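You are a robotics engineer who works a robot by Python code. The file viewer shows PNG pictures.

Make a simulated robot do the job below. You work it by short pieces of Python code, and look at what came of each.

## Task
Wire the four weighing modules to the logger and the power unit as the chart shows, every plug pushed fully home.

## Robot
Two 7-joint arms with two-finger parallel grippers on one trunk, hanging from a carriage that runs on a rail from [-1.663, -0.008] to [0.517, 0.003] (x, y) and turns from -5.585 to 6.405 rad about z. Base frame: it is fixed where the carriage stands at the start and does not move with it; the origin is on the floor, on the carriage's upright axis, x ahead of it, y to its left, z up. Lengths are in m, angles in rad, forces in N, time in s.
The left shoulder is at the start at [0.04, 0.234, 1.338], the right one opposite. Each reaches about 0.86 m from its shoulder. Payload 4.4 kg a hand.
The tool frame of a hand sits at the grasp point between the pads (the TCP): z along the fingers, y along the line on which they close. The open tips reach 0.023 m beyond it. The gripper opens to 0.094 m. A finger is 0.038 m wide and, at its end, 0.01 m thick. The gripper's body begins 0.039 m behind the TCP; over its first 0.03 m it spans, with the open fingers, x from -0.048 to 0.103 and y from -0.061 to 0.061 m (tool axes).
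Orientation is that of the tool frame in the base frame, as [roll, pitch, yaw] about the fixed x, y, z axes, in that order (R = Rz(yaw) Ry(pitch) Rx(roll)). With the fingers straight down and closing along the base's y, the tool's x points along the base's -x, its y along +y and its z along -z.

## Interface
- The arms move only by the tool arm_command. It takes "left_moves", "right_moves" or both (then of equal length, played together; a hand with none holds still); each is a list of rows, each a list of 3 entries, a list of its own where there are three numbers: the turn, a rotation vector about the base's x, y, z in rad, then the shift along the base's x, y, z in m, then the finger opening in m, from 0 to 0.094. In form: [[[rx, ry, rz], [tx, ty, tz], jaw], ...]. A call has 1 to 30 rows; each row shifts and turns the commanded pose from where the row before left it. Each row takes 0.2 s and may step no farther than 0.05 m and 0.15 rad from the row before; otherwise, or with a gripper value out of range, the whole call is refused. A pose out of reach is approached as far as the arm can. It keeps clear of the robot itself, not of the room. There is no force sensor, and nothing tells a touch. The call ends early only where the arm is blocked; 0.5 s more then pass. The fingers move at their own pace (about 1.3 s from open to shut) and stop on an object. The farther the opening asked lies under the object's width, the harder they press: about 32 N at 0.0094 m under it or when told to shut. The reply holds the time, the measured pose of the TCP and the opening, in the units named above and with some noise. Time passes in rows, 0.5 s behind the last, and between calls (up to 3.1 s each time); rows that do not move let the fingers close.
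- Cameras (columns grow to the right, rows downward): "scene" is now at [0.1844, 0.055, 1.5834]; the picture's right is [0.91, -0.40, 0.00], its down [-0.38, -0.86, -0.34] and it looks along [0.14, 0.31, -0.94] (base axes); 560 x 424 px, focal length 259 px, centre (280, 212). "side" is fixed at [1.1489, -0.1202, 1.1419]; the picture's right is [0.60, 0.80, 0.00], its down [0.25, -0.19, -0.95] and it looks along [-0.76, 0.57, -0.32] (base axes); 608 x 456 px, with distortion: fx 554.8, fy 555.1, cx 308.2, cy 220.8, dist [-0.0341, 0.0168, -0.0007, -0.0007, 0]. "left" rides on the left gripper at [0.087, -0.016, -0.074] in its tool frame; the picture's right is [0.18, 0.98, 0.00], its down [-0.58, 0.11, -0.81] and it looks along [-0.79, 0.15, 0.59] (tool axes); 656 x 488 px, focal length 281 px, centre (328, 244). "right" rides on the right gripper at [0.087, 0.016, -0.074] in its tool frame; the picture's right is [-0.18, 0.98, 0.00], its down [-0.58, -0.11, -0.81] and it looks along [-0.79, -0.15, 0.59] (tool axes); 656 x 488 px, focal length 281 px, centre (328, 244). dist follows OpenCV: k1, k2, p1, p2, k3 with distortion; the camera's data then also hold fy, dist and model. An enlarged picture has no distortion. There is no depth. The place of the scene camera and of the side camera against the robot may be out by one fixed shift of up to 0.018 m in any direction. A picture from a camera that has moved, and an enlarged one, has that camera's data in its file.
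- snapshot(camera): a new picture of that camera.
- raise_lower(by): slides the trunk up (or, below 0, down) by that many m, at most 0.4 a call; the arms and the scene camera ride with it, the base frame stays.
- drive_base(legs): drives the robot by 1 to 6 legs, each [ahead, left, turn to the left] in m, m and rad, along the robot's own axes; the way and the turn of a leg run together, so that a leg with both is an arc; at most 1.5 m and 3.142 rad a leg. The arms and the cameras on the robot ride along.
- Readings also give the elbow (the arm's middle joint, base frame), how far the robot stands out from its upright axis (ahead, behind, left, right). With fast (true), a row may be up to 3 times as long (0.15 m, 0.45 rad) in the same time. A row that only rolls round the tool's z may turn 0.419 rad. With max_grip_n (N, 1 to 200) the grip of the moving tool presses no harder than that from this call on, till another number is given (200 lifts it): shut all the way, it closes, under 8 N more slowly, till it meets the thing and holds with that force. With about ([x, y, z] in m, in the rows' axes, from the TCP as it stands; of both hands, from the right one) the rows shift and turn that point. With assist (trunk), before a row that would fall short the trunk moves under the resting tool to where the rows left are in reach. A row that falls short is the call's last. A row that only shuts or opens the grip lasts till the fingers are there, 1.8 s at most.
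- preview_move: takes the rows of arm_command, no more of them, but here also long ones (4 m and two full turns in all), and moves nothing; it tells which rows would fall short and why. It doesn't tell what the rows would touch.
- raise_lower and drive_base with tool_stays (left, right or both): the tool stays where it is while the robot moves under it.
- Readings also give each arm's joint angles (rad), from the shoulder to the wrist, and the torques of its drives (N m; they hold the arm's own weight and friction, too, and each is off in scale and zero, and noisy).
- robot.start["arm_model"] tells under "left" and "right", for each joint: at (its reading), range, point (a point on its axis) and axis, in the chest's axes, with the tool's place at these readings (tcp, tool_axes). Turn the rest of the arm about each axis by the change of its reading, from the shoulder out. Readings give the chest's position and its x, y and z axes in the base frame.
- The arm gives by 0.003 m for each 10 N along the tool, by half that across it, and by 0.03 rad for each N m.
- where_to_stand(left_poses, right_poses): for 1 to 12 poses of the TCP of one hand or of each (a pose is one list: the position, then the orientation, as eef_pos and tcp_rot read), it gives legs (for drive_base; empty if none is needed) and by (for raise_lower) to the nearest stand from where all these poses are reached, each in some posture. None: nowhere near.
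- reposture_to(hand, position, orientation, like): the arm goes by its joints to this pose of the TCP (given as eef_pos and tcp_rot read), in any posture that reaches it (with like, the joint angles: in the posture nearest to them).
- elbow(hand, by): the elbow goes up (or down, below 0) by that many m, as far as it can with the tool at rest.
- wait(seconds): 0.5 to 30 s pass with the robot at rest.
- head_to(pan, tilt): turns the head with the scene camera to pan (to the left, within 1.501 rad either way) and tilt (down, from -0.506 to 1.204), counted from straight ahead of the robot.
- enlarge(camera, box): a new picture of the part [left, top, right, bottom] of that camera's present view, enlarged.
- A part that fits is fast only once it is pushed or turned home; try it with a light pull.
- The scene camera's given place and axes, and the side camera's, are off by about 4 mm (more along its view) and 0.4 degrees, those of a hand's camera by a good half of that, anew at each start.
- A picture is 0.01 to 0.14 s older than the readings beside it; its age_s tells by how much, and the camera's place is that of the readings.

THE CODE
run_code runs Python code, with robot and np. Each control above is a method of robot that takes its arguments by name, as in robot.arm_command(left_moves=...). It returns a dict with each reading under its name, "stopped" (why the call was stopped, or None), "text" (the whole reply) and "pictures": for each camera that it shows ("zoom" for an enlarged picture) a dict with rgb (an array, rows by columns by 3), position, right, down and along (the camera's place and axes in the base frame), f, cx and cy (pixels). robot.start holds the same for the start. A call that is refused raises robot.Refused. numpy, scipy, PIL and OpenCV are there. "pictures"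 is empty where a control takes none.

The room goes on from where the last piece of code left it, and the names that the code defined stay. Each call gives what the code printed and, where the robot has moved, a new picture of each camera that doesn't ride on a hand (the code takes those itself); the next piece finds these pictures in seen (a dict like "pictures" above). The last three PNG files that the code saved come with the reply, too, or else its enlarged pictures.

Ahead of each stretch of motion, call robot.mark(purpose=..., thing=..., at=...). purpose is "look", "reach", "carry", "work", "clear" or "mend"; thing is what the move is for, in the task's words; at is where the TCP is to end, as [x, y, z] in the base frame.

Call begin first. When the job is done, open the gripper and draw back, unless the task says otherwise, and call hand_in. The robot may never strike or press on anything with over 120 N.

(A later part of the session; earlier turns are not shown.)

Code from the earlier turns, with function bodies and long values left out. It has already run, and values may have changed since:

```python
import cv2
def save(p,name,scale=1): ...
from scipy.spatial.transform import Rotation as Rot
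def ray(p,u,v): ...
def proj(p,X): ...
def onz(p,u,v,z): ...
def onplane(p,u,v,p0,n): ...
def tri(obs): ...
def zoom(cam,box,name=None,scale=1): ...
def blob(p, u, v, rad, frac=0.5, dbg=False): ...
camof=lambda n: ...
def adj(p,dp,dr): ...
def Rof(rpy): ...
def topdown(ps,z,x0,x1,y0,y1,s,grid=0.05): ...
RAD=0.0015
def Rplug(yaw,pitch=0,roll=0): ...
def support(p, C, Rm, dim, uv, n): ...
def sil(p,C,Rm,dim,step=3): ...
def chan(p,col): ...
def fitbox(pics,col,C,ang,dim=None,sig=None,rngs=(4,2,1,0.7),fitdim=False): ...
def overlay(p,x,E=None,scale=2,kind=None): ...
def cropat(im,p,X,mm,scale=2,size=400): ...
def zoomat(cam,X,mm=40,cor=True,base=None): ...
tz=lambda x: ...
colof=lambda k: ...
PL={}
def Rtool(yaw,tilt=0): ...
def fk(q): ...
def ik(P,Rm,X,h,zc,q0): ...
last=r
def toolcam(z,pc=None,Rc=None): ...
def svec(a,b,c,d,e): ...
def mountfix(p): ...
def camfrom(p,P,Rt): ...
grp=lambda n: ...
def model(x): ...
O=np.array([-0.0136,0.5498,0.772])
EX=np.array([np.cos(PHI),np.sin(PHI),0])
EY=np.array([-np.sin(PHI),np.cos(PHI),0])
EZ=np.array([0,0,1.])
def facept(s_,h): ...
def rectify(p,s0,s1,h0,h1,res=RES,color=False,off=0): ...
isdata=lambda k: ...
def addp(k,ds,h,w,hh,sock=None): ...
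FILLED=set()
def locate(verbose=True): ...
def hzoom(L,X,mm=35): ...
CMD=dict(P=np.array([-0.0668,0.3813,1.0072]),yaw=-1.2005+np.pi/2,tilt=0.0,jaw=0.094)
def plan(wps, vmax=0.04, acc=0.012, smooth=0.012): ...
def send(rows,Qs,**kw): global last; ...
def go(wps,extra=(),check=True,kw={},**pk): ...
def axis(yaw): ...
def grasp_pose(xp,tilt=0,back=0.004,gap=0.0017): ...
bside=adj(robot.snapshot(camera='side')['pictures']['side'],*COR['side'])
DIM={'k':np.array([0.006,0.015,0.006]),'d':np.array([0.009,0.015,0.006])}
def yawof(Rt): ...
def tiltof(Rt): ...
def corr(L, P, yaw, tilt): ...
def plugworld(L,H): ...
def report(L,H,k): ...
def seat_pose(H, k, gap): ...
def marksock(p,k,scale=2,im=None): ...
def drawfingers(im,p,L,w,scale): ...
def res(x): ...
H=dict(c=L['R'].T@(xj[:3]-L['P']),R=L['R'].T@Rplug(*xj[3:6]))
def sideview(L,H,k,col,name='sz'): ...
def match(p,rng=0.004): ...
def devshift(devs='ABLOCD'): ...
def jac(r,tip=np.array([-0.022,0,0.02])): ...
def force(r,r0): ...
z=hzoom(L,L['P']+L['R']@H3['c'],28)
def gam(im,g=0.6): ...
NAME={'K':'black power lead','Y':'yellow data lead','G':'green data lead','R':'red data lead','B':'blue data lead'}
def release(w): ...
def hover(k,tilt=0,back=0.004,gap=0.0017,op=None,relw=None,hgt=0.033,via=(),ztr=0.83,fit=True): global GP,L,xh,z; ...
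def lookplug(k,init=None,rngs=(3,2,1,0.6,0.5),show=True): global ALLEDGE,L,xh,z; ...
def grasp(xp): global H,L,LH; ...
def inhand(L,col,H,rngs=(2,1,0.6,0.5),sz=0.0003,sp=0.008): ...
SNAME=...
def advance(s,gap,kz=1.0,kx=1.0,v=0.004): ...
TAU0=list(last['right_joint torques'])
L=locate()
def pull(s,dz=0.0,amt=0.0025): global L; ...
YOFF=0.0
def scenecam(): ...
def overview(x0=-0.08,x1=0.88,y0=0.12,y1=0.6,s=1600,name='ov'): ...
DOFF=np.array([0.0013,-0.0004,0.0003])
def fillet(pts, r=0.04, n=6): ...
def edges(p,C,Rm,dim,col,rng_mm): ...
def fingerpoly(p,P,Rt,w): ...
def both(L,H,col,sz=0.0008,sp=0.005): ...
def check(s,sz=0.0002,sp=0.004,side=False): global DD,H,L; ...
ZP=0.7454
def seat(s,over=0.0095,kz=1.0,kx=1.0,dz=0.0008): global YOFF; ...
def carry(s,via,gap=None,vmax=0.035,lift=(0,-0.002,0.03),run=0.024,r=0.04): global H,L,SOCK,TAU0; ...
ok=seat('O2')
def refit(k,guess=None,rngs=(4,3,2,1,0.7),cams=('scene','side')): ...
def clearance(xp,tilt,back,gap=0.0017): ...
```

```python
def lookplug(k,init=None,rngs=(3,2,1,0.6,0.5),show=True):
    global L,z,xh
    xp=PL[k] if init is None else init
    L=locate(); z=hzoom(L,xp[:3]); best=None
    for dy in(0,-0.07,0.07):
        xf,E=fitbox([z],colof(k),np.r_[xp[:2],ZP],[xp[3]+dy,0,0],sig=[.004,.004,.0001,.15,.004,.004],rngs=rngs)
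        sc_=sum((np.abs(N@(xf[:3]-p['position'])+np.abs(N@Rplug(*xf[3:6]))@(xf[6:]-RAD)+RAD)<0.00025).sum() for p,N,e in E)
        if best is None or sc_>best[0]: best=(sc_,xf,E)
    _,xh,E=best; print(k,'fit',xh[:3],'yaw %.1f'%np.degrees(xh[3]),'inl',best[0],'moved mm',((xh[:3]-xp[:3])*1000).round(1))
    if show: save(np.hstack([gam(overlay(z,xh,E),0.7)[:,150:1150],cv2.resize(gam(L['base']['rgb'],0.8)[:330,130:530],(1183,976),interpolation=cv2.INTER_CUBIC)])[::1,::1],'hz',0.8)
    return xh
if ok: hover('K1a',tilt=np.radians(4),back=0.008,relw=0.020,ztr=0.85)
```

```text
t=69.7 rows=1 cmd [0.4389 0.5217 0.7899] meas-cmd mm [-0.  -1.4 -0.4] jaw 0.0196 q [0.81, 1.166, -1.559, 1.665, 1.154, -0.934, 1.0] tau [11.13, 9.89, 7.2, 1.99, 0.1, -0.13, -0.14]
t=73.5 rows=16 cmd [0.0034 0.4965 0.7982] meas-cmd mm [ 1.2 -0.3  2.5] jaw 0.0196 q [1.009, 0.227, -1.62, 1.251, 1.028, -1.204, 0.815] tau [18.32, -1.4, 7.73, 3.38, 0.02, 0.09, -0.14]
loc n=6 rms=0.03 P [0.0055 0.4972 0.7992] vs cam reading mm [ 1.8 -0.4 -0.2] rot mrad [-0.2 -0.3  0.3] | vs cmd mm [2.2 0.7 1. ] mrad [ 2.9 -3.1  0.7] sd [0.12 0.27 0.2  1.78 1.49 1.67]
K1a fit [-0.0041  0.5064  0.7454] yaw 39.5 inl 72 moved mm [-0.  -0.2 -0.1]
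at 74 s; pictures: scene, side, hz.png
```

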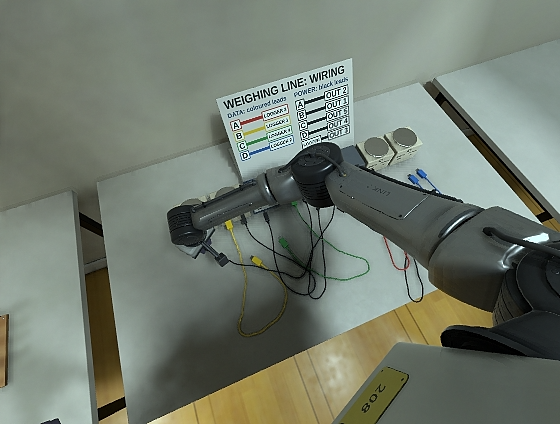

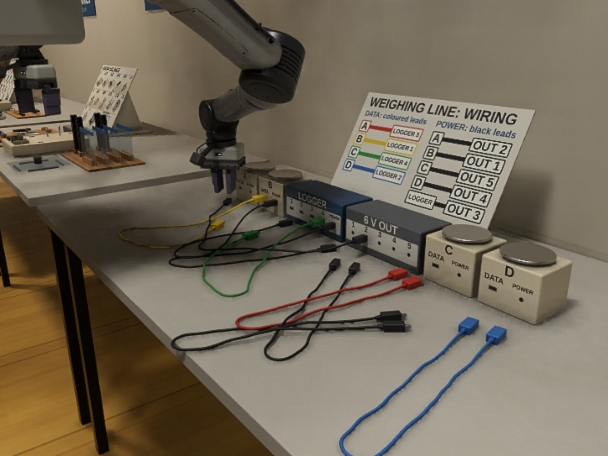

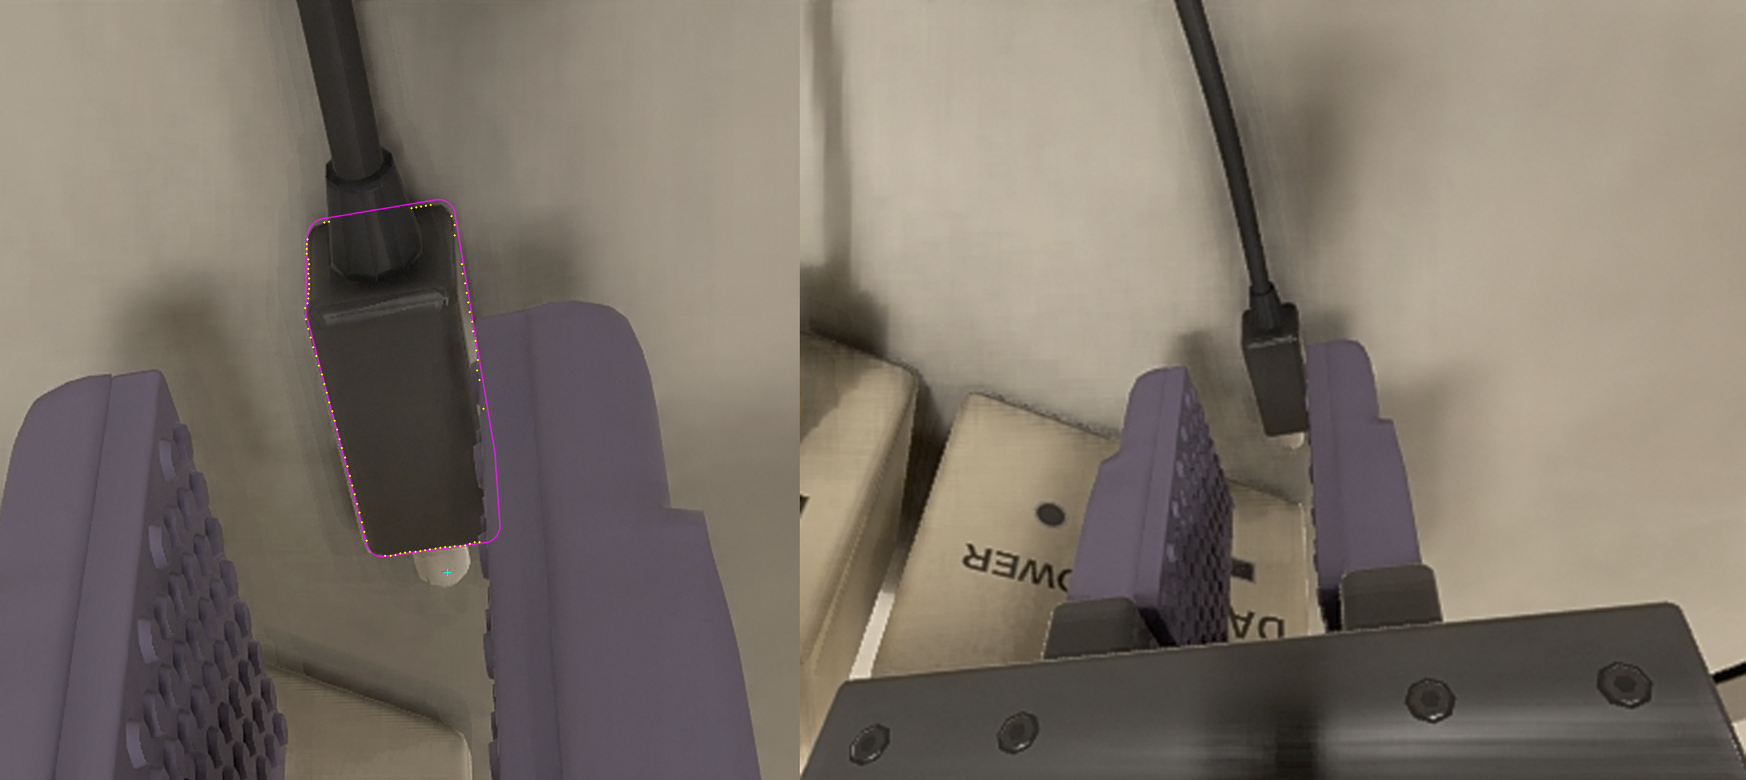

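```python
def held(): 
    w=last['right_gripper_width']; return (0.0108<w<0.013) if GP['k'][0]=='K' else (0.016<w<0.018)
grasp(xh)
if held(): carry('Ap',[],vmax=0.025,lift=(0.008,-0.008,0.022),run=0.02)
```

```text
t=75.4 rows=5 cmd [0.0024 0.4952 0.7644] meas-cmd mm [1.1 0.5 0.9] jaw 0.0117 q [0.958, 0.187, -1.623, 1.145, 1.004, -1.145, 0.782] tau [18.49, -2.45, 6.86, 3.44, 0.05, -0.12, -0.11]
loc n=1 rms=0.01 P [0.0045 0.4959 0.7644] vs cam reading mm [ 0.4 -0.3  0.6] rot mrad [-0.   0.   0.1] | vs cmd mm [ 2.1  0.8 -0. ] mrad [ 4.7 -3.5 -5.2] sd [0.37 1.2  0.45 1.8  1.79 1.79]
TCP z 0.7644 planned 0.7655
inhand shift mm [0.05 1.08 0.05] ang deg [0.01 0.02 0.01] c [-0.0132  0.0002  0.0207]
t=78.9 rows=15 cmd [0.0335 0.5073 0.7914] meas-cmd mm [-0.4  1.1  1.6] jaw 0.0117 q [0.937, 0.274, -1.518, 1.267, 0.937, -1.274, 1.445] tau [18.44, -1.18, 8.02, 4.19, 0.04, -0.03, -0.11]
loc n=6 rms=0.03 P [0.0344 0.5081 0.7913] vs cam reading mm [ 1.2 -1.4  0. ] rot mrad [-0.1  0.2  0.4] | vs cmd mm [ 0.8  0.8 -0.1] mrad [ 2.5 -0.2  2.7] sd [0.16 0.22 0.18 1.76 0.95 1.33]
both: shift mm [ 0.   -0.8   0.43] side pts 8
front face vs socket mm: side -0.48 gap 13.05 up 0.08 yaw,pitch,roll deg [0.17 0.19 0.33]
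at 79 s; pictures: scene, side, hz.png, chk.png
```

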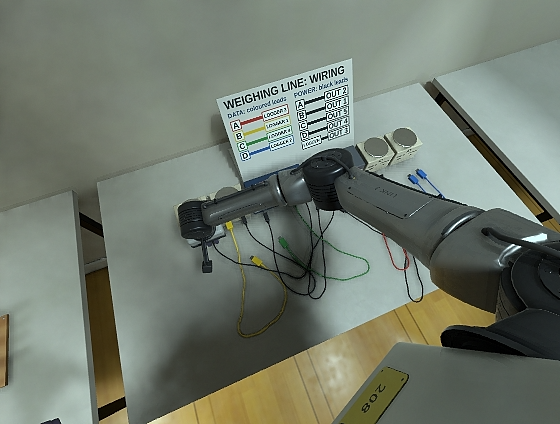

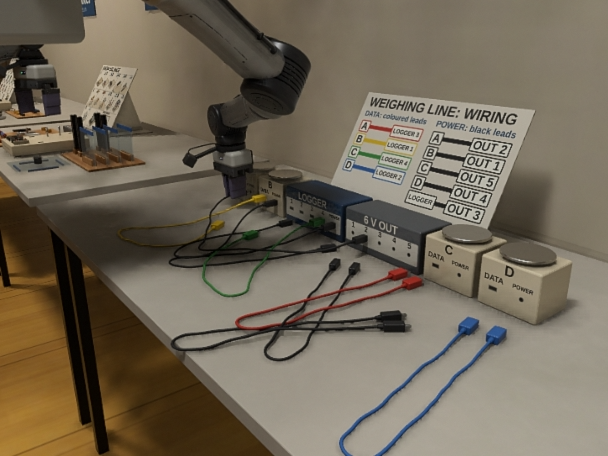

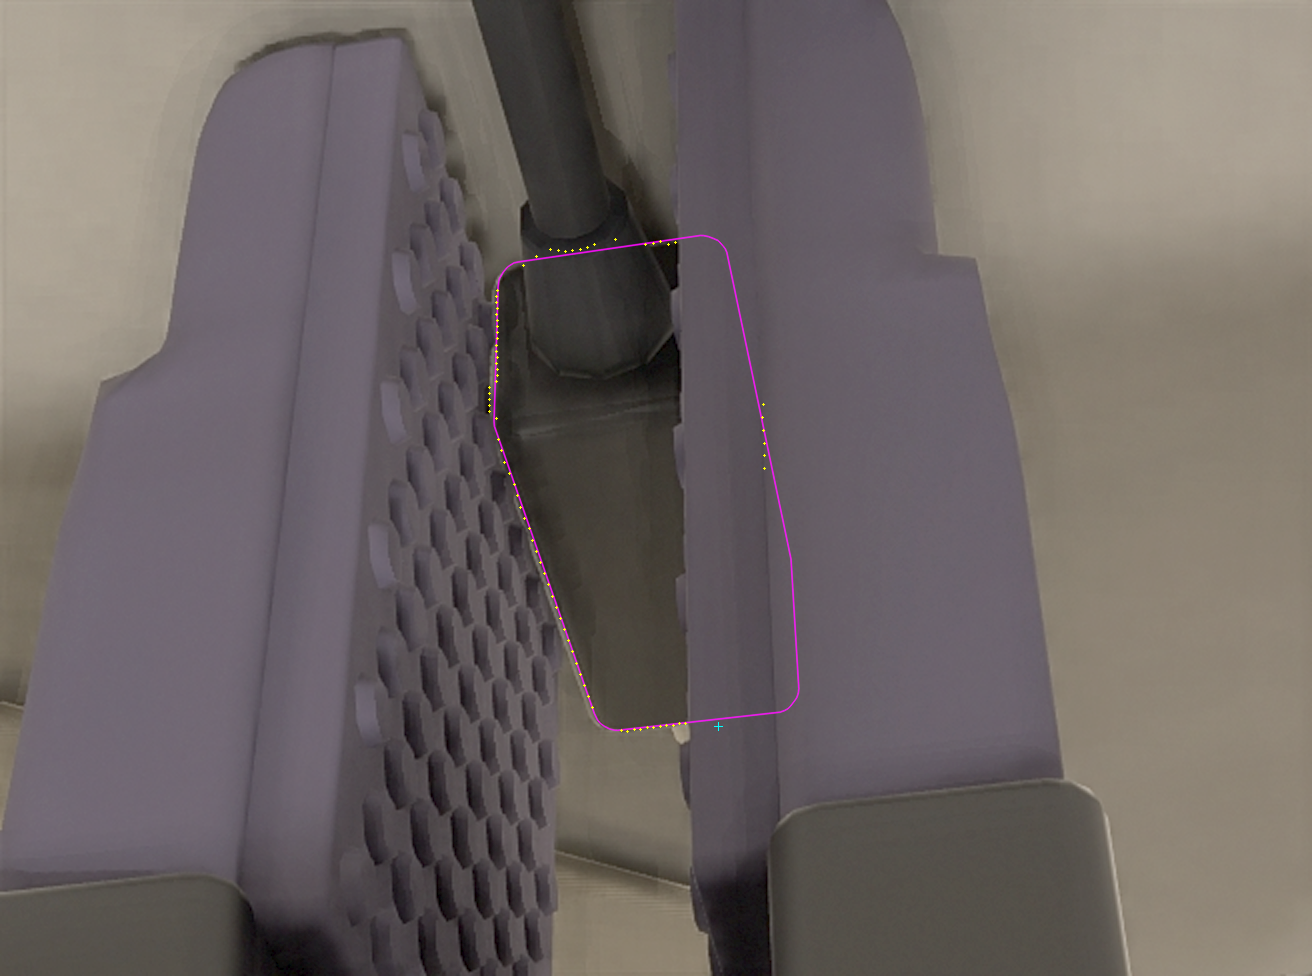

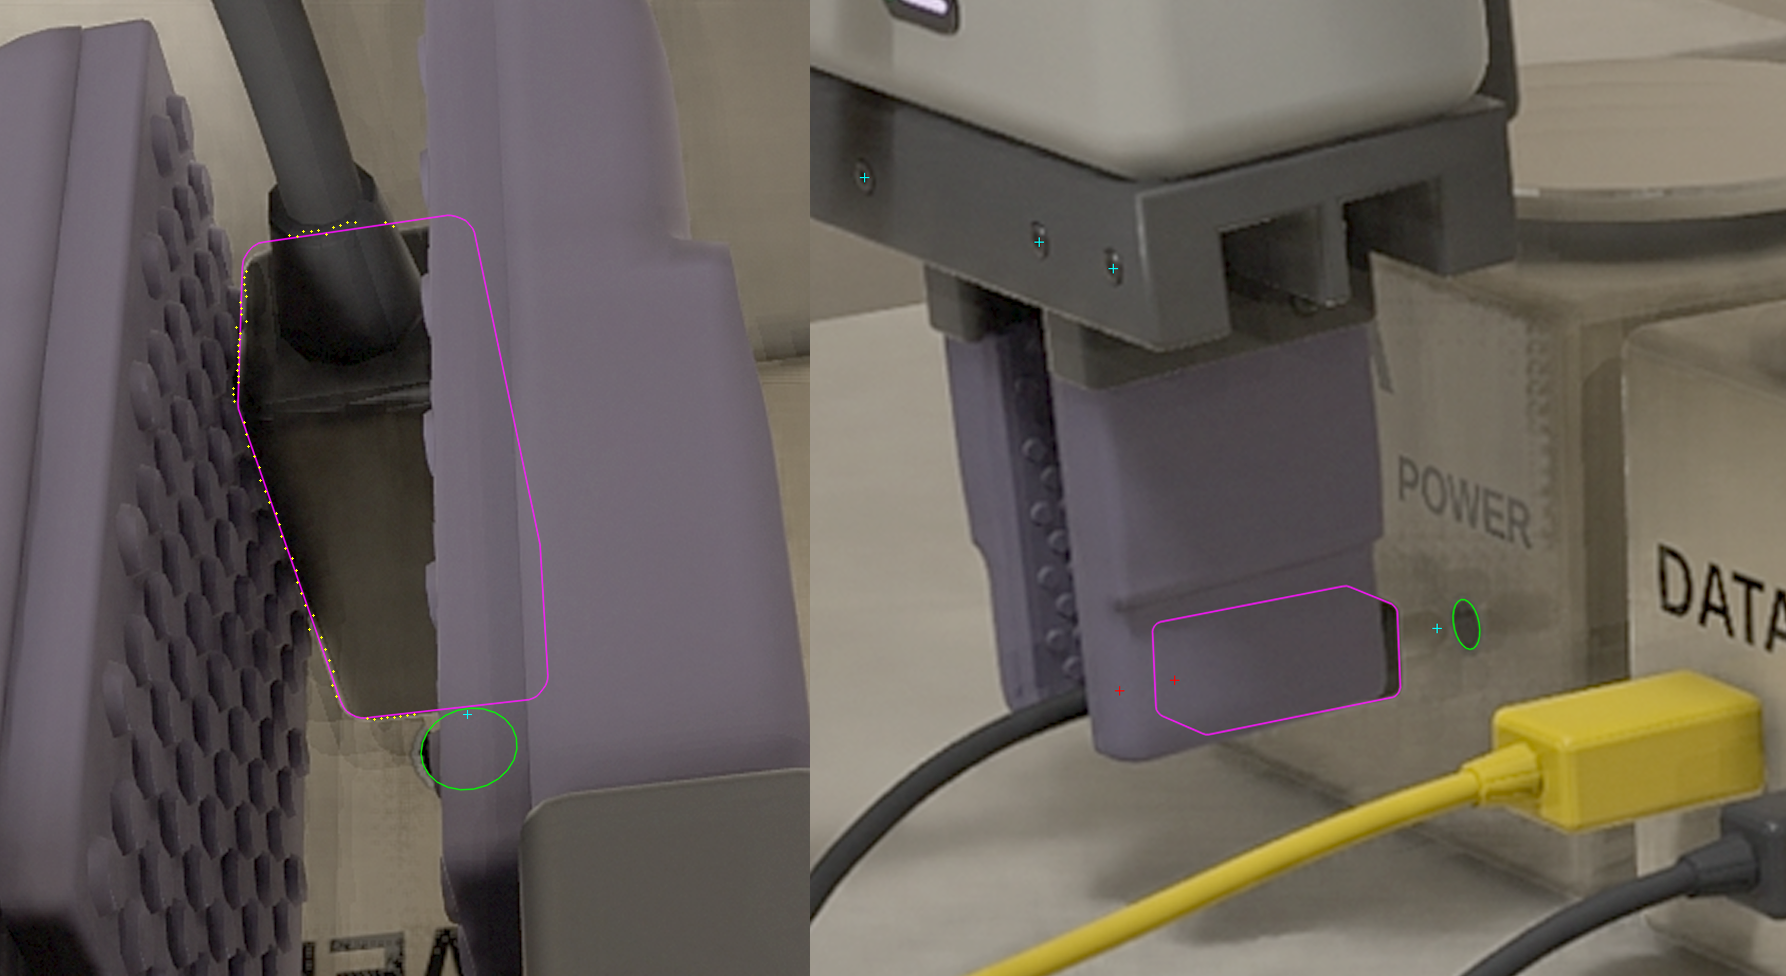

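```python
ok=seat('Ap')
save(np.vstack([refit('Ra'),refit('Rb')]),'fit')
for t,b_ in((6,0.009),(8,0.007),(8,0.009)): clearance(PL['Ra'],np.radians(t),b_)
```

```text
t=80.5 rows=6 cmd [0.0339 0.5298 0.7921] meas-cmd mm [-0.2 -8.9  0.4] jaw 0.0117 q [0.948, 0.264, -1.503, 1.208, 0.965, -1.265, 1.388] tau [23.98, 3.86, 9.47, -0.43, -2.38, 0.78, -0.17]
force N [-2.  15.5 -4.7] resid [ 0.33 -0.13 -0.33 -0.04  0.   -0.01 -0.02]
loc n=12 rms=0.03 P [0.0347 0.5213 0.7915] vs cam reading mm [ 0.6 -1.3  0.4] rot mrad [ 0.1 -0.6  0.8] | vs cmd mm [ 0.8 -8.6 -0.6] mrad [-10.5  -1.3   3.8] sd [0.07 0.12 0.1  1.75 0.64 0.83]
inhand shift mm [-0.    0.03  0.01] ang deg [-0.    0.03  0.01] c [-0.0124  0.0002  0.0202]
front face vs socket mm: side -0.13 gap 0.08 up -0.01 yaw,pitch,roll deg [ 0.23 -0.53  0.28]
t=81.3 rows=3 cmd [0.034  0.5177 0.7913] meas-cmd mm [-0.1  3.   0.7] jaw 0.0117 q [0.939, 0.271, -1.504, 1.23, 0.944, -1.264, 1.405] tau [17.76, -1.07, 6.98, 4.63, 0.59, -0.63, -0.06]
force N [ 2.9 -3.7  2. ] resid [ 0.56 -0.07 -0.41 -0.16  0.05  0.01 -0.01]
loc n=12 rms=0.04 P [0.0348 0.5211 0.7911] vs cam reading mm [ 1.5 -1.5 -0. ] rot mrad [0.1 1.2 0.7] | vs cmd mm [ 0.9  3.4 -0.3] mrad [3.4 2.1 5.6] sd [0.07 0.12 0.1  1.75 0.63 0.84]
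inhand shift mm [-0.01  0.01  0.01] ang deg [0.01 0.02 0.01] c [-0.0125  0.0002  0.0202]
front face vs socket mm: side -0.10 gap 0.03 up -0.06 yaw,pitch,roll deg [0.34 0.29 0.48]
moved under pull mm -0.05
Ra [0.552  0.5223 0.7453] [ 1.7 -0.2 -0.1] 81
Rb [0.5905 0.5156 0.745 ] [-0.4 -0.5 -0.1] 90
['box dy 2.1 dz -3.2', 'rail dy 22.6 dz -12.4', 'body dy 19.5 dz 7.0']
['box dy 2.6 dz -1.1', 'rail dy 22.7 dz -11.1', 'body dy 20.4 dz 8.4']
['box dy 4.6 dz -1.1', 'rail dy 24.7 dz -11.1', 'body dy 22.4 dz 8.4']
at 81 s; pictures: scene, side, chk.png, fit.png
```

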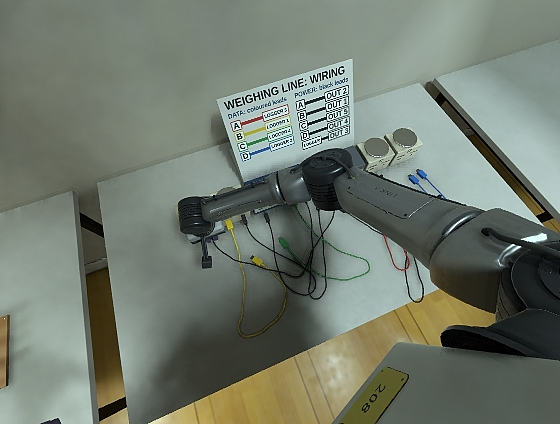

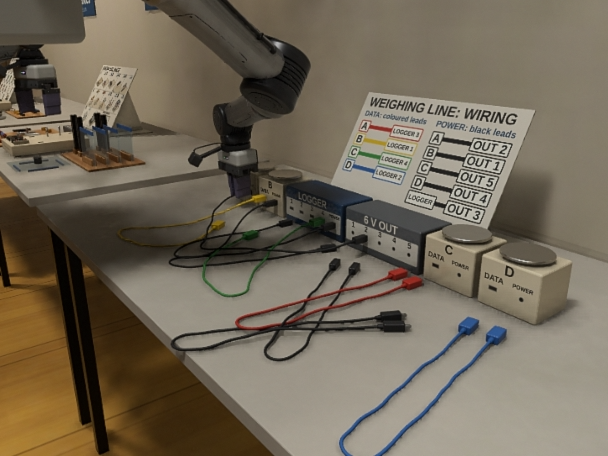

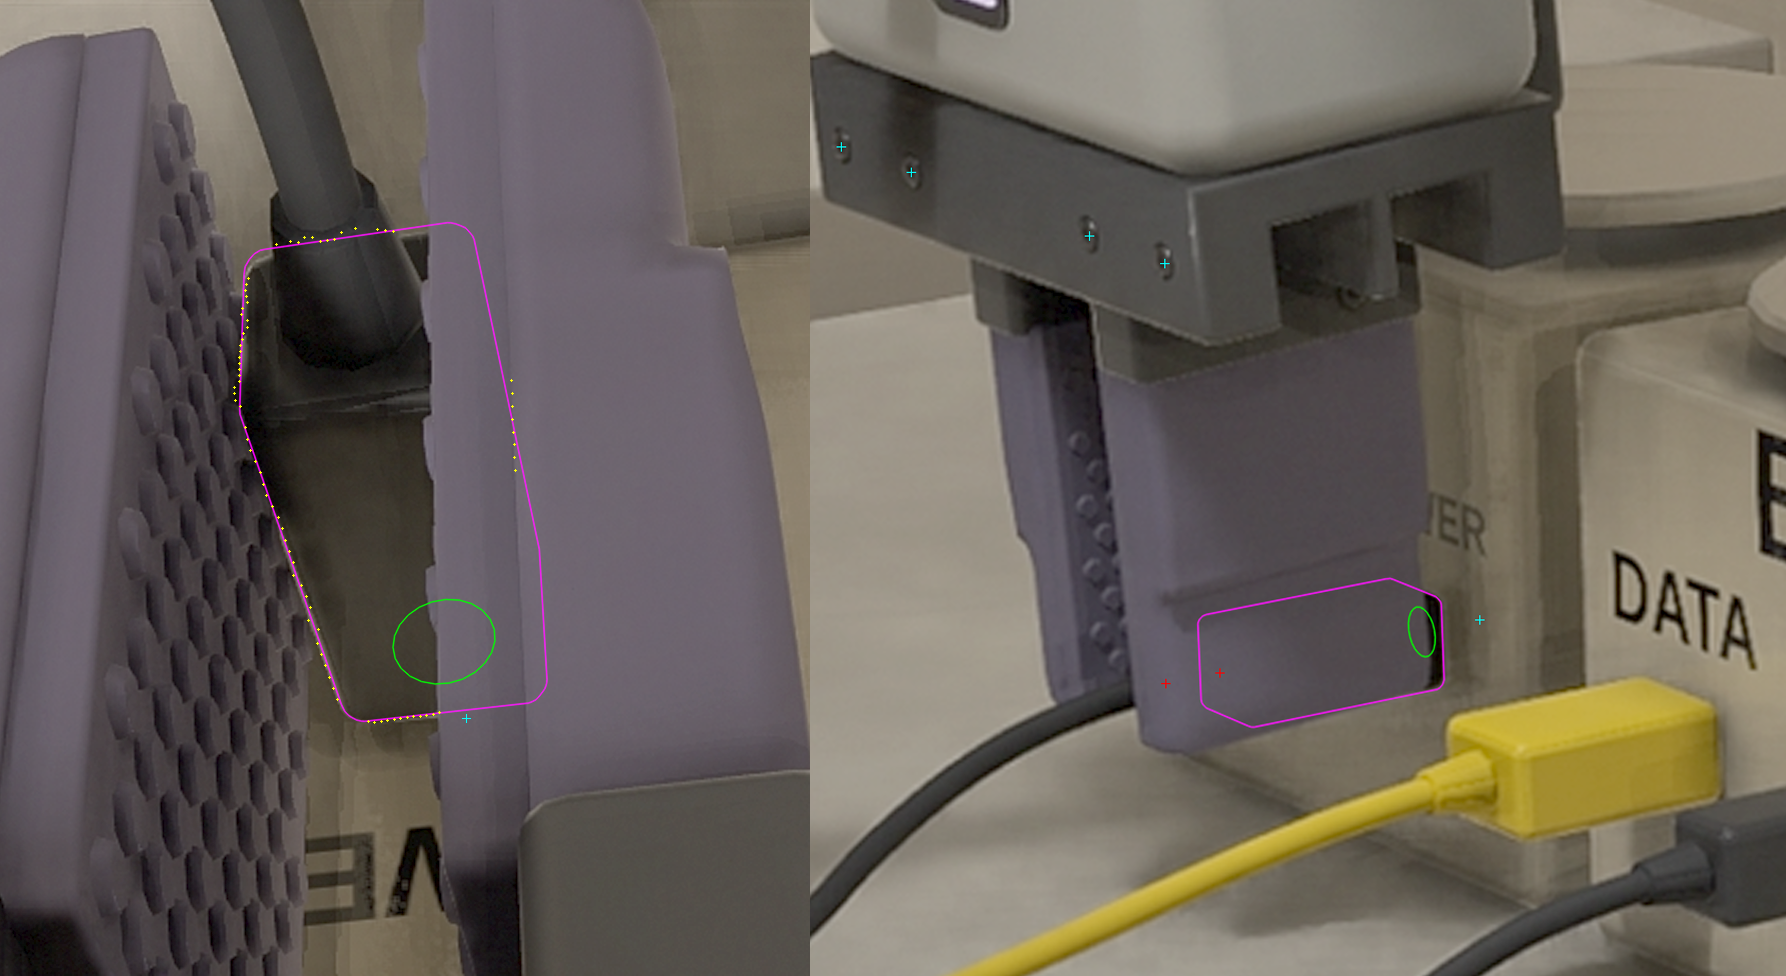

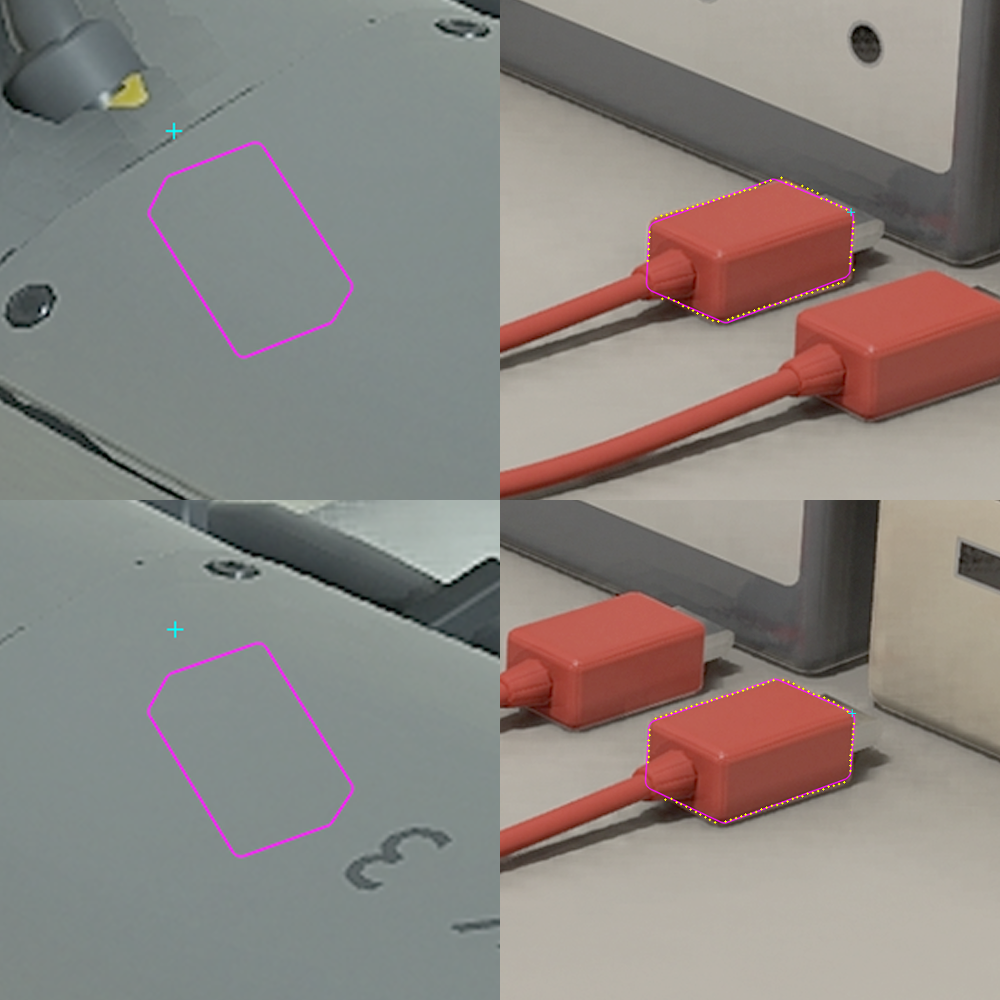

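```python
PL['Ra'][3:6]=[np.radians(-1.5),0,0]; PL['Rb'][3:6]=[np.radians(-3.2),0,0]
if ok: hover('Ra',tilt=np.radians(7),back=0.009,relw=0.020,ztr=0.85)
```

```text
t=82.1 rows=1 cmd [0.034  0.5177 0.7913] meas-cmd mm [ 1.  -0.1  1.3] jaw 0.0196 q [0.937, 0.274, -1.504, 1.239, 0.941, -1.267, 1.421] tau [18.78, -1.41, 7.5, 3.57, 0.13, -0.09, -0.14]
t=86.3 rows=18 cmd [0.5503 0.5071 0.799 ] meas-cmd mm [ 2.2 -1.6 -0. ] jaw 0.026 q [0.752, 1.389, -1.614, 1.689, 1.103, -0.679, 0.948] tau [7.34, 12.46, 6.57, 1.88, -0.07, -0.07, -0.07]
loc n=21 rms=0.03 P [0.5535 0.5053 0.7994] vs cam reading mm [ 0.7 -1.4  0.7] rot mrad [-0.1 -2.6  0.2] | vs cmd mm [ 3.2 -1.7  0.4] mrad [-0.5  1.9  2.4] sd [0.07 0.07 0.09 1.6  0.34 0.48]
Ra fit [0.5528 0.522  0.7454] yaw -5.1 inl 75 moved mm [ 0.8 -0.3  0.1]
at 86 s; pictures: scene, side, hz.png
```

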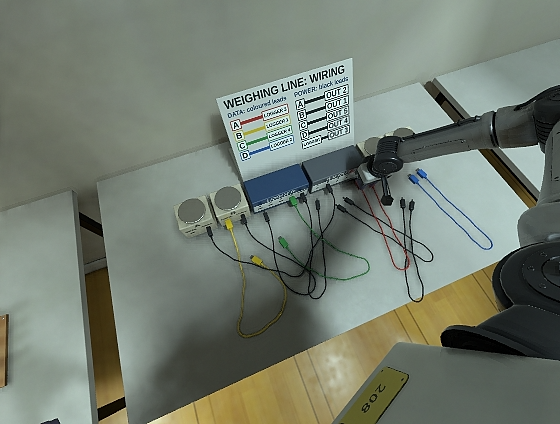

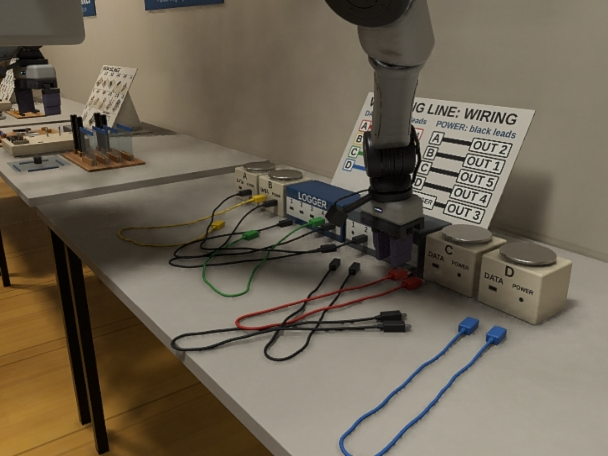

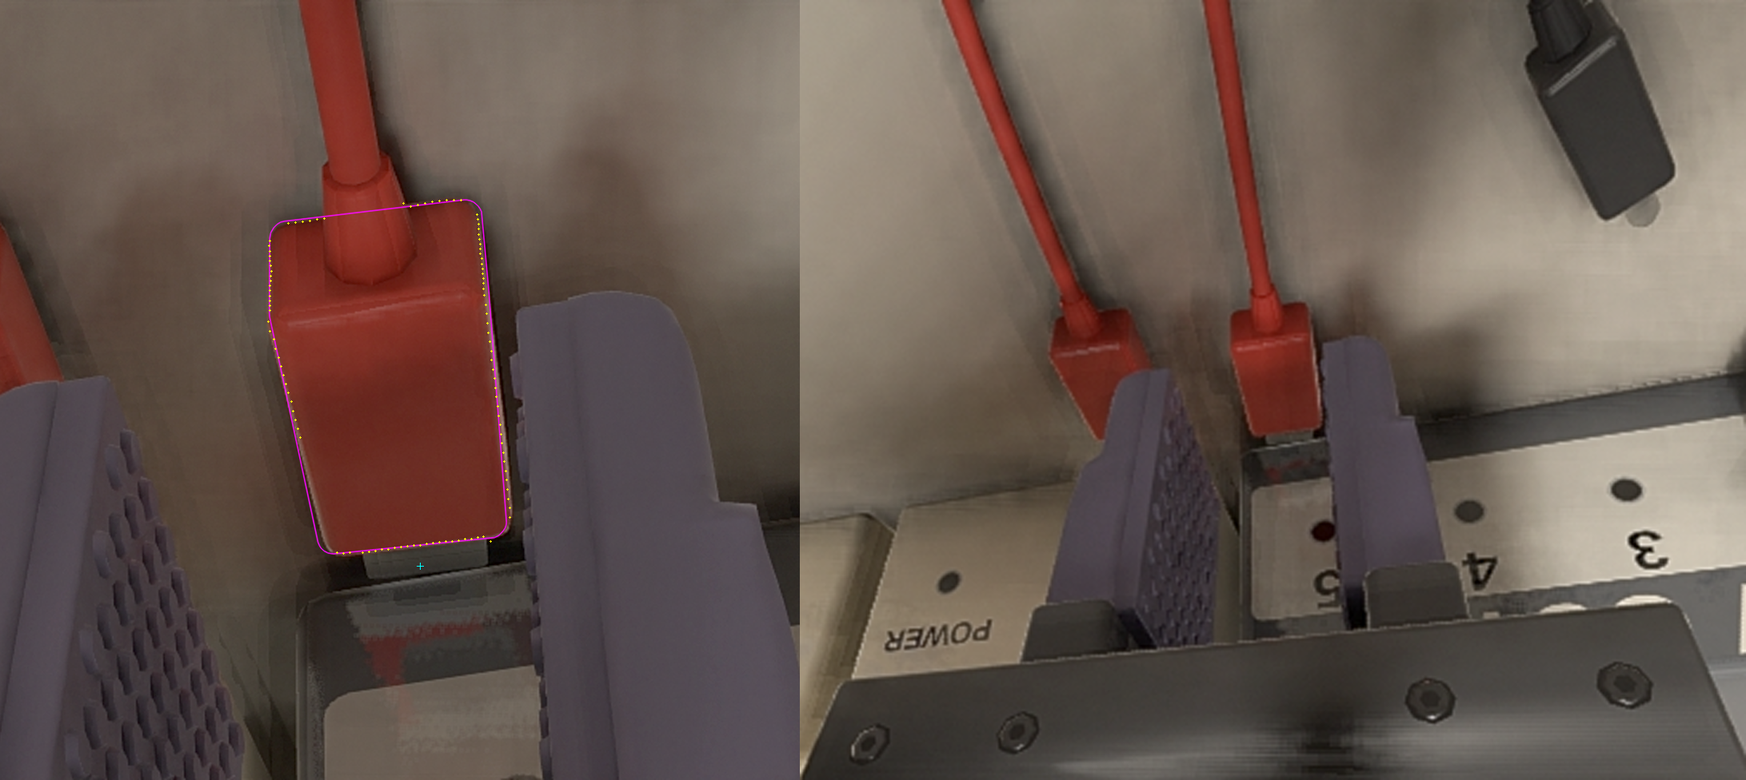

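```python
xh[3]=np.radians(-4)
grasp(xh)
if held():
    carry('L3',[(0.51,0.46,0.89),(0.33,0.43,0.87),(0.278,0.455,0.81)],lift=(0,-0.006,0.04),r=0.06)
    overview()
```

```text
t=88.3 rows=5 cmd [0.5485 0.5081 0.7659] meas-cmd mm [ 1.  -0.2 -1. ] jaw 0.0167 q [0.709, 1.314, -1.618, 1.597, 1.082, -0.639, 1.009] tau [7.76, 13.2, 6.12, 1.46, 0.06, 0.02, -0.11]
loc n=3 rms=0.01 P [0.5505 0.5073 0.7657] vs cam reading mm [-0.1 -1.5  0.8] rot mrad [0.  0.6 0.1] | vs cmd mm [ 2.  -0.8 -0.2] mrad [-4.4  1.5 -0.7] sd [0.26 0.18 0.13 1.8  0.71 1.42]
TCP z 0.7657 planned 0.7663
inhand shift mm [0.07 0.24 0.09] ang deg [0.01 0.06 0.02] c [-0.0131  0.0002  0.0224]
t=91.9 rows=16 cmd [0.2745 0.5052 0.7924] meas-cmd mm [ 1.4 -0.   0.5] jaw 0.0167 q [0.827, 0.878, -1.531, 1.754, 0.845, -1.136, 1.415] tau [13.38, 5.57, 7.94, 3.99, -0.14, -0.07, -0.09]
loc n=18 rms=0.08 P [0.2766 0.5052 0.7924] vs cam reading mm [ 1.7 -1.7  0.6] rot mrad [ 0.7  0.4 -0.8] | vs cmd mm [ 2.1 -0.   0. ] mrad [ 0.7 -1.6 -1. ] sd [0.08 0.07 0.09 1.59 0.37 0.52]
both: shift mm [-0.01 -0.15  0.18] side pts 7
front face vs socket mm: side 0.89 gap 15.28 up -0.06 yaw,pitch,roll deg [-0.07  0.14 -0.12]
at 92 s; pictures: scene, side, hz.png, chk.png, ov.png
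```

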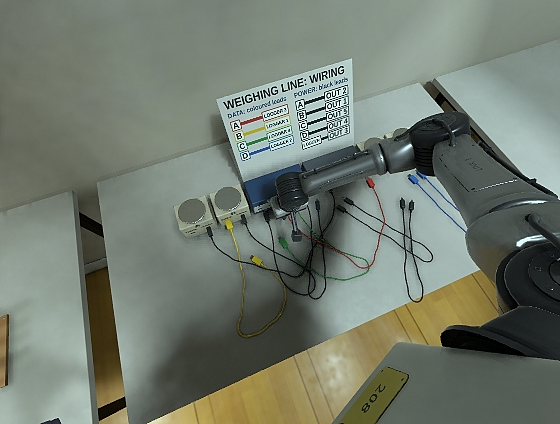

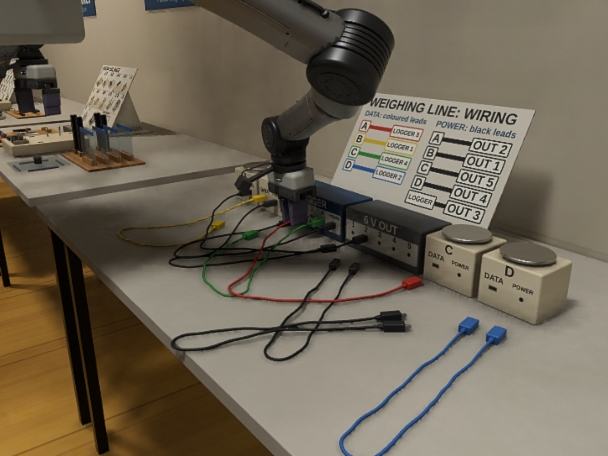

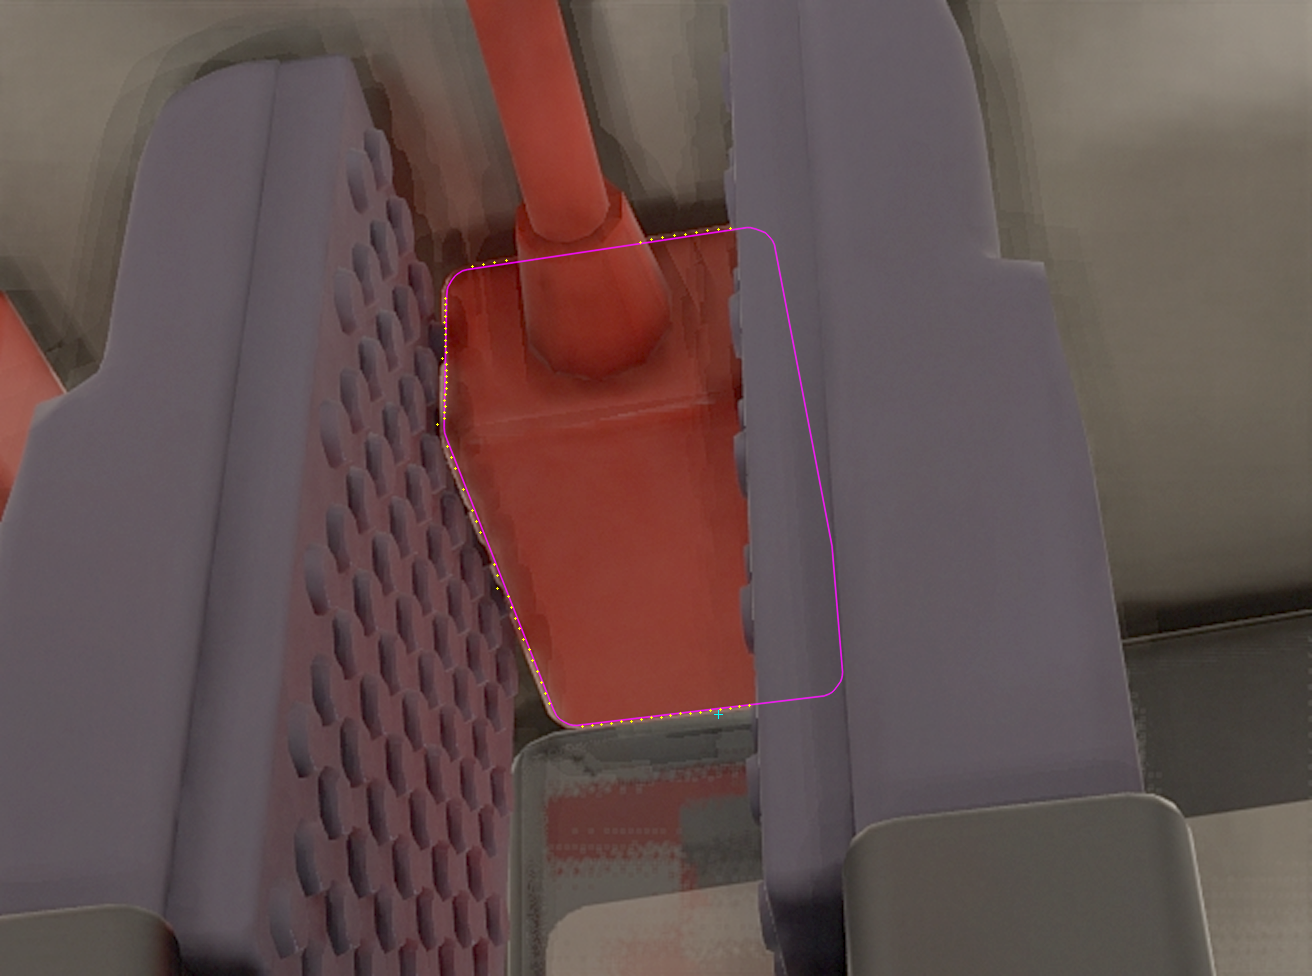

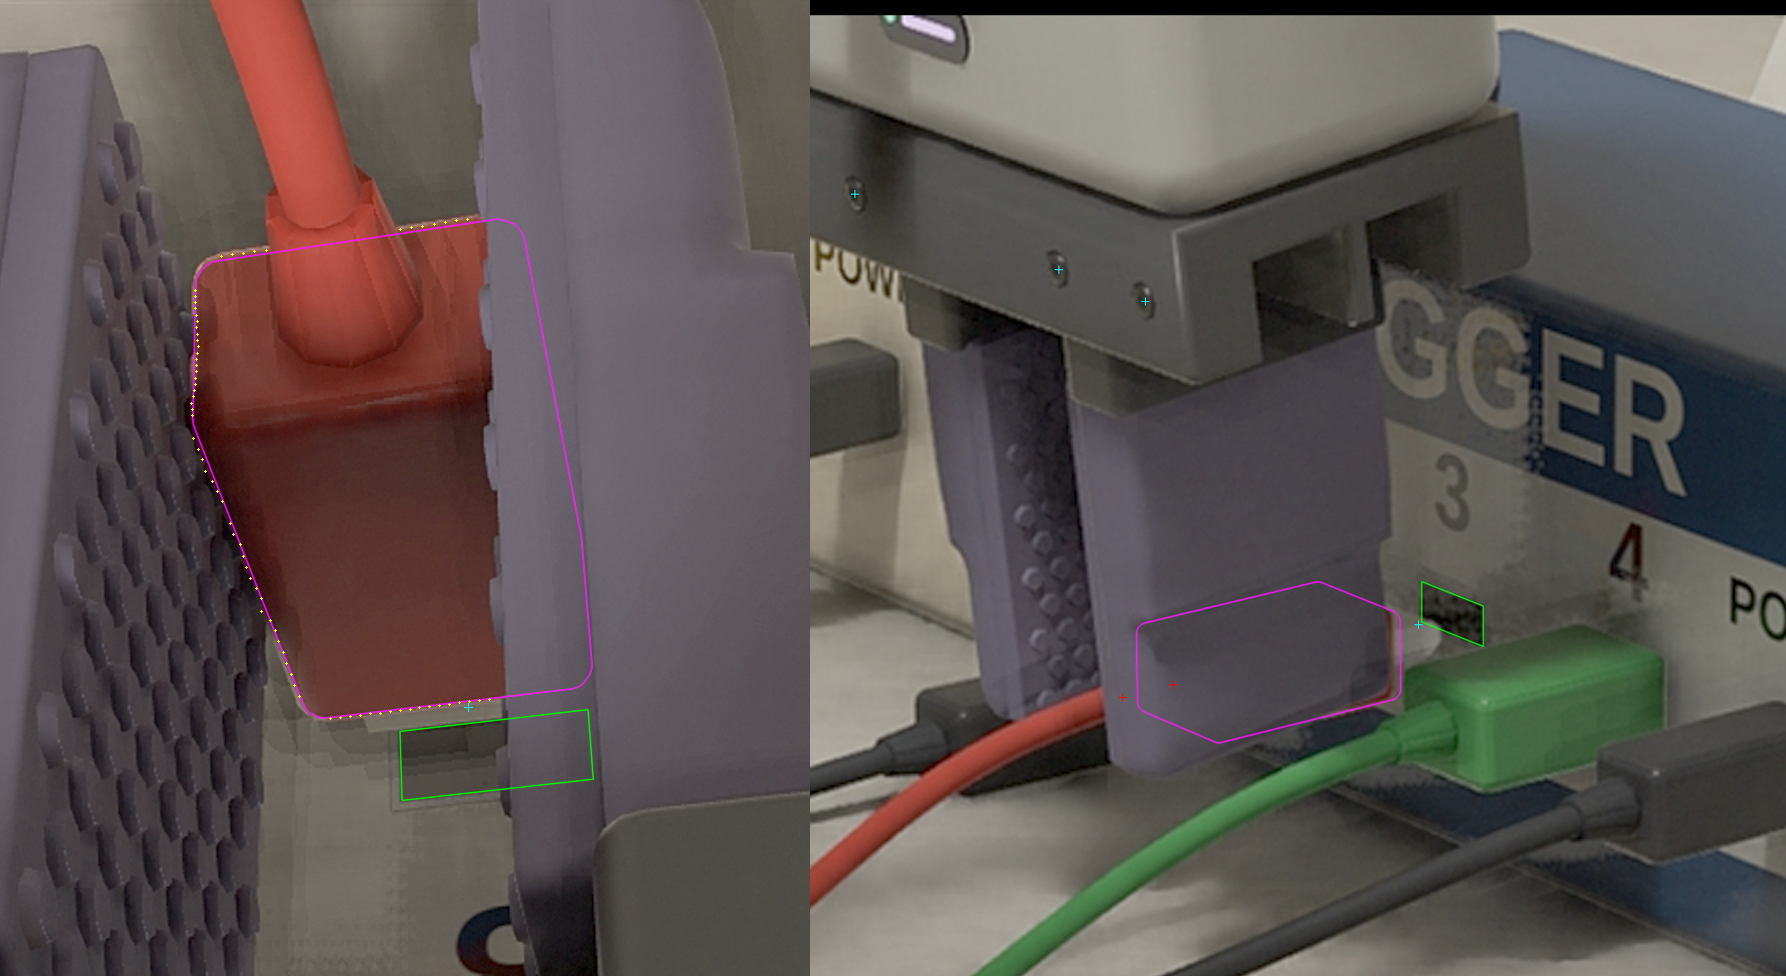

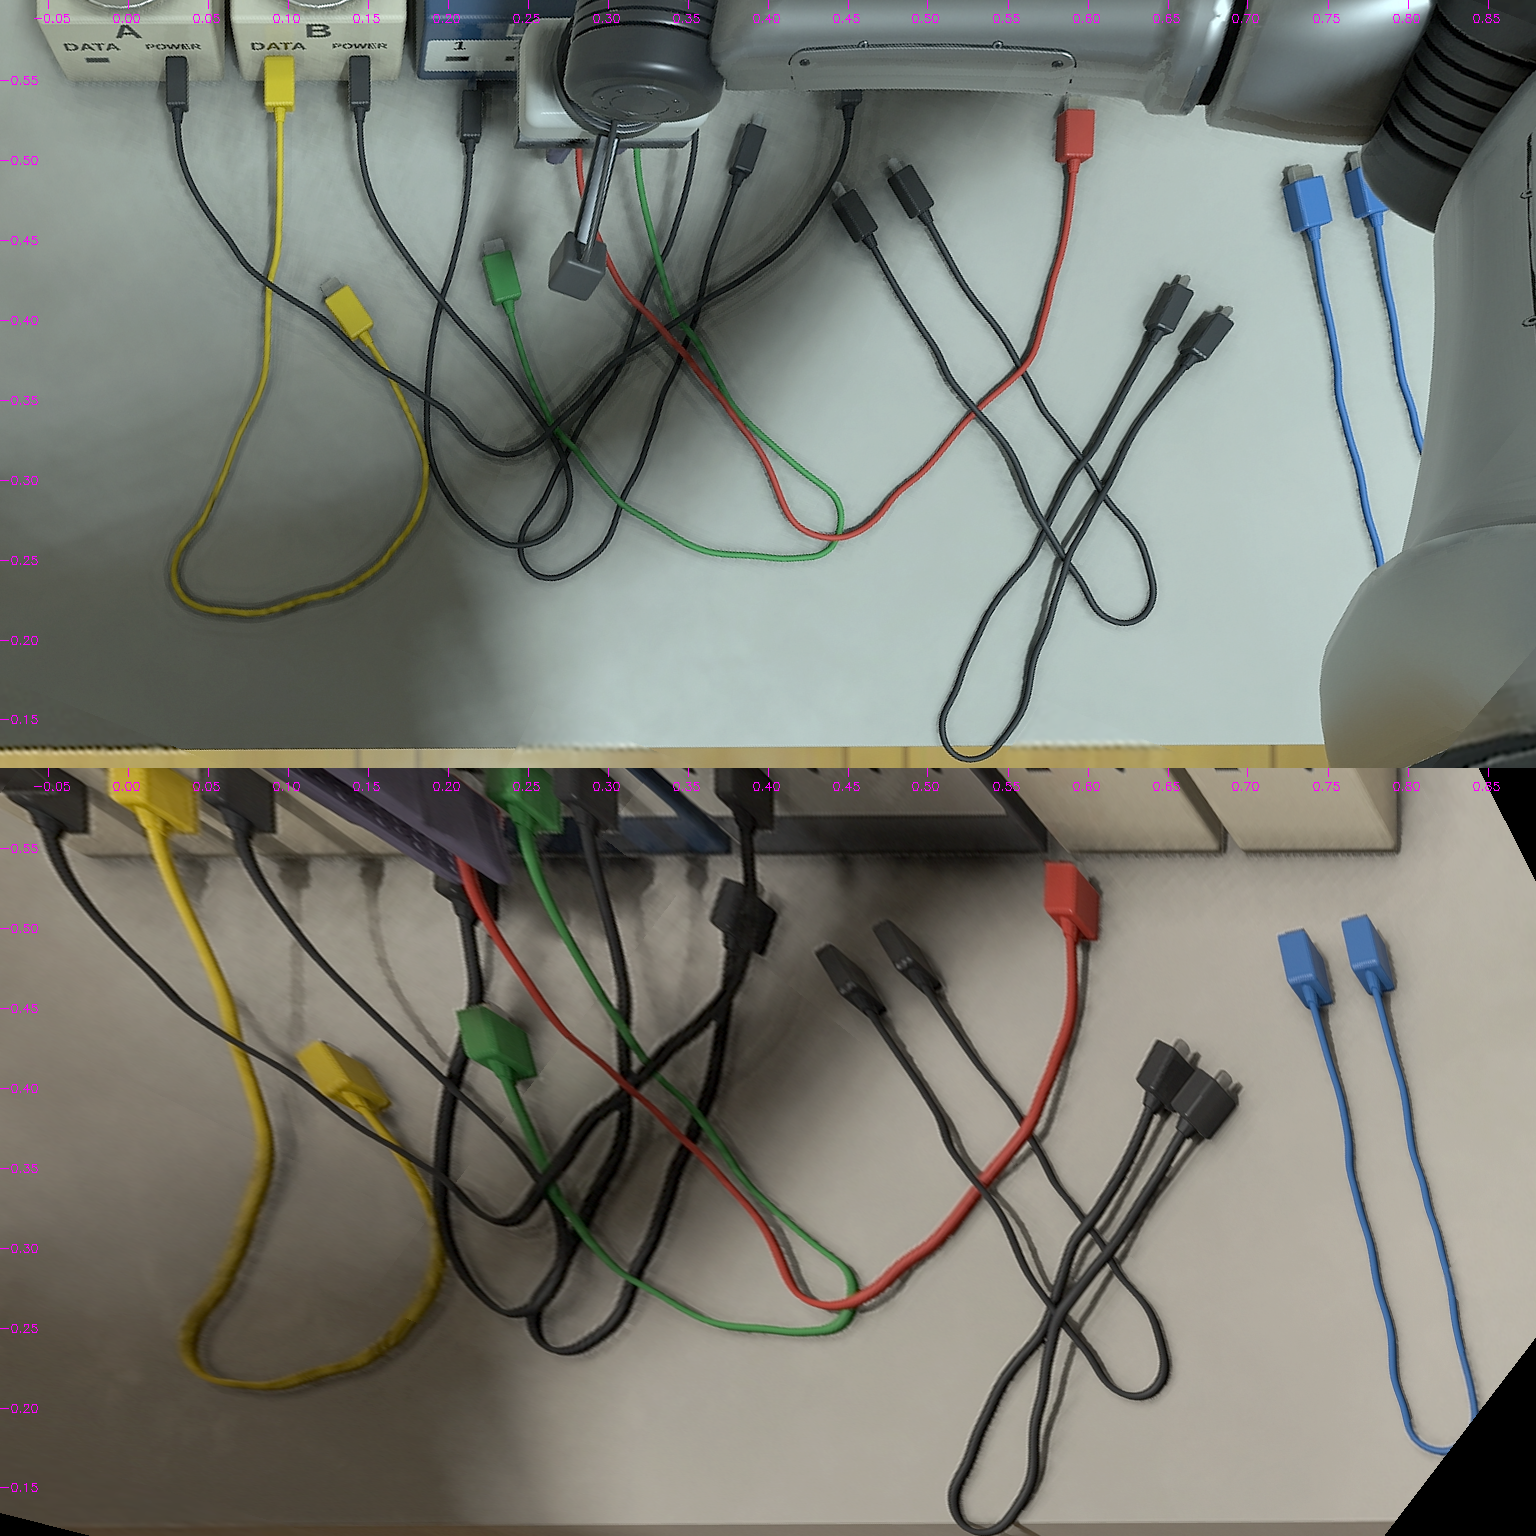

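```python
C,Rm=plugworld(L,H); zs_=zoomat('side',C,base=bside); dvec=(C-L['base']['position']); dvec/=np.linalg.norm(dvec); tiles=[]
for t in(0,-0.0007,-0.0014):
    x_=np.r_[C+dvec*t,Rot.from_matrix(Rm).as_euler('ZXY'),DIM['d']]
    im=gam(overlay(zs_,x_,scale=6)); 
    cv2.drawMarker(im,tuple(np.round(proj(zs_,x_[:3]-Rm[:,1]*0.027)*6-0.5).astype(int)),(0,255,255),0,15,1)
    tiles.append(np.vstack([cropat(im,zs_,C+Rm@[0.009,0.012,0],12,scale=6,size=560),cropat(im,zs_,C+Rm@[0,-0.027,0],12,scale=6,size=560)]))
save(np.hstack(tiles),'fit')
```

```text
at 92 s; pictures: fit.png
```

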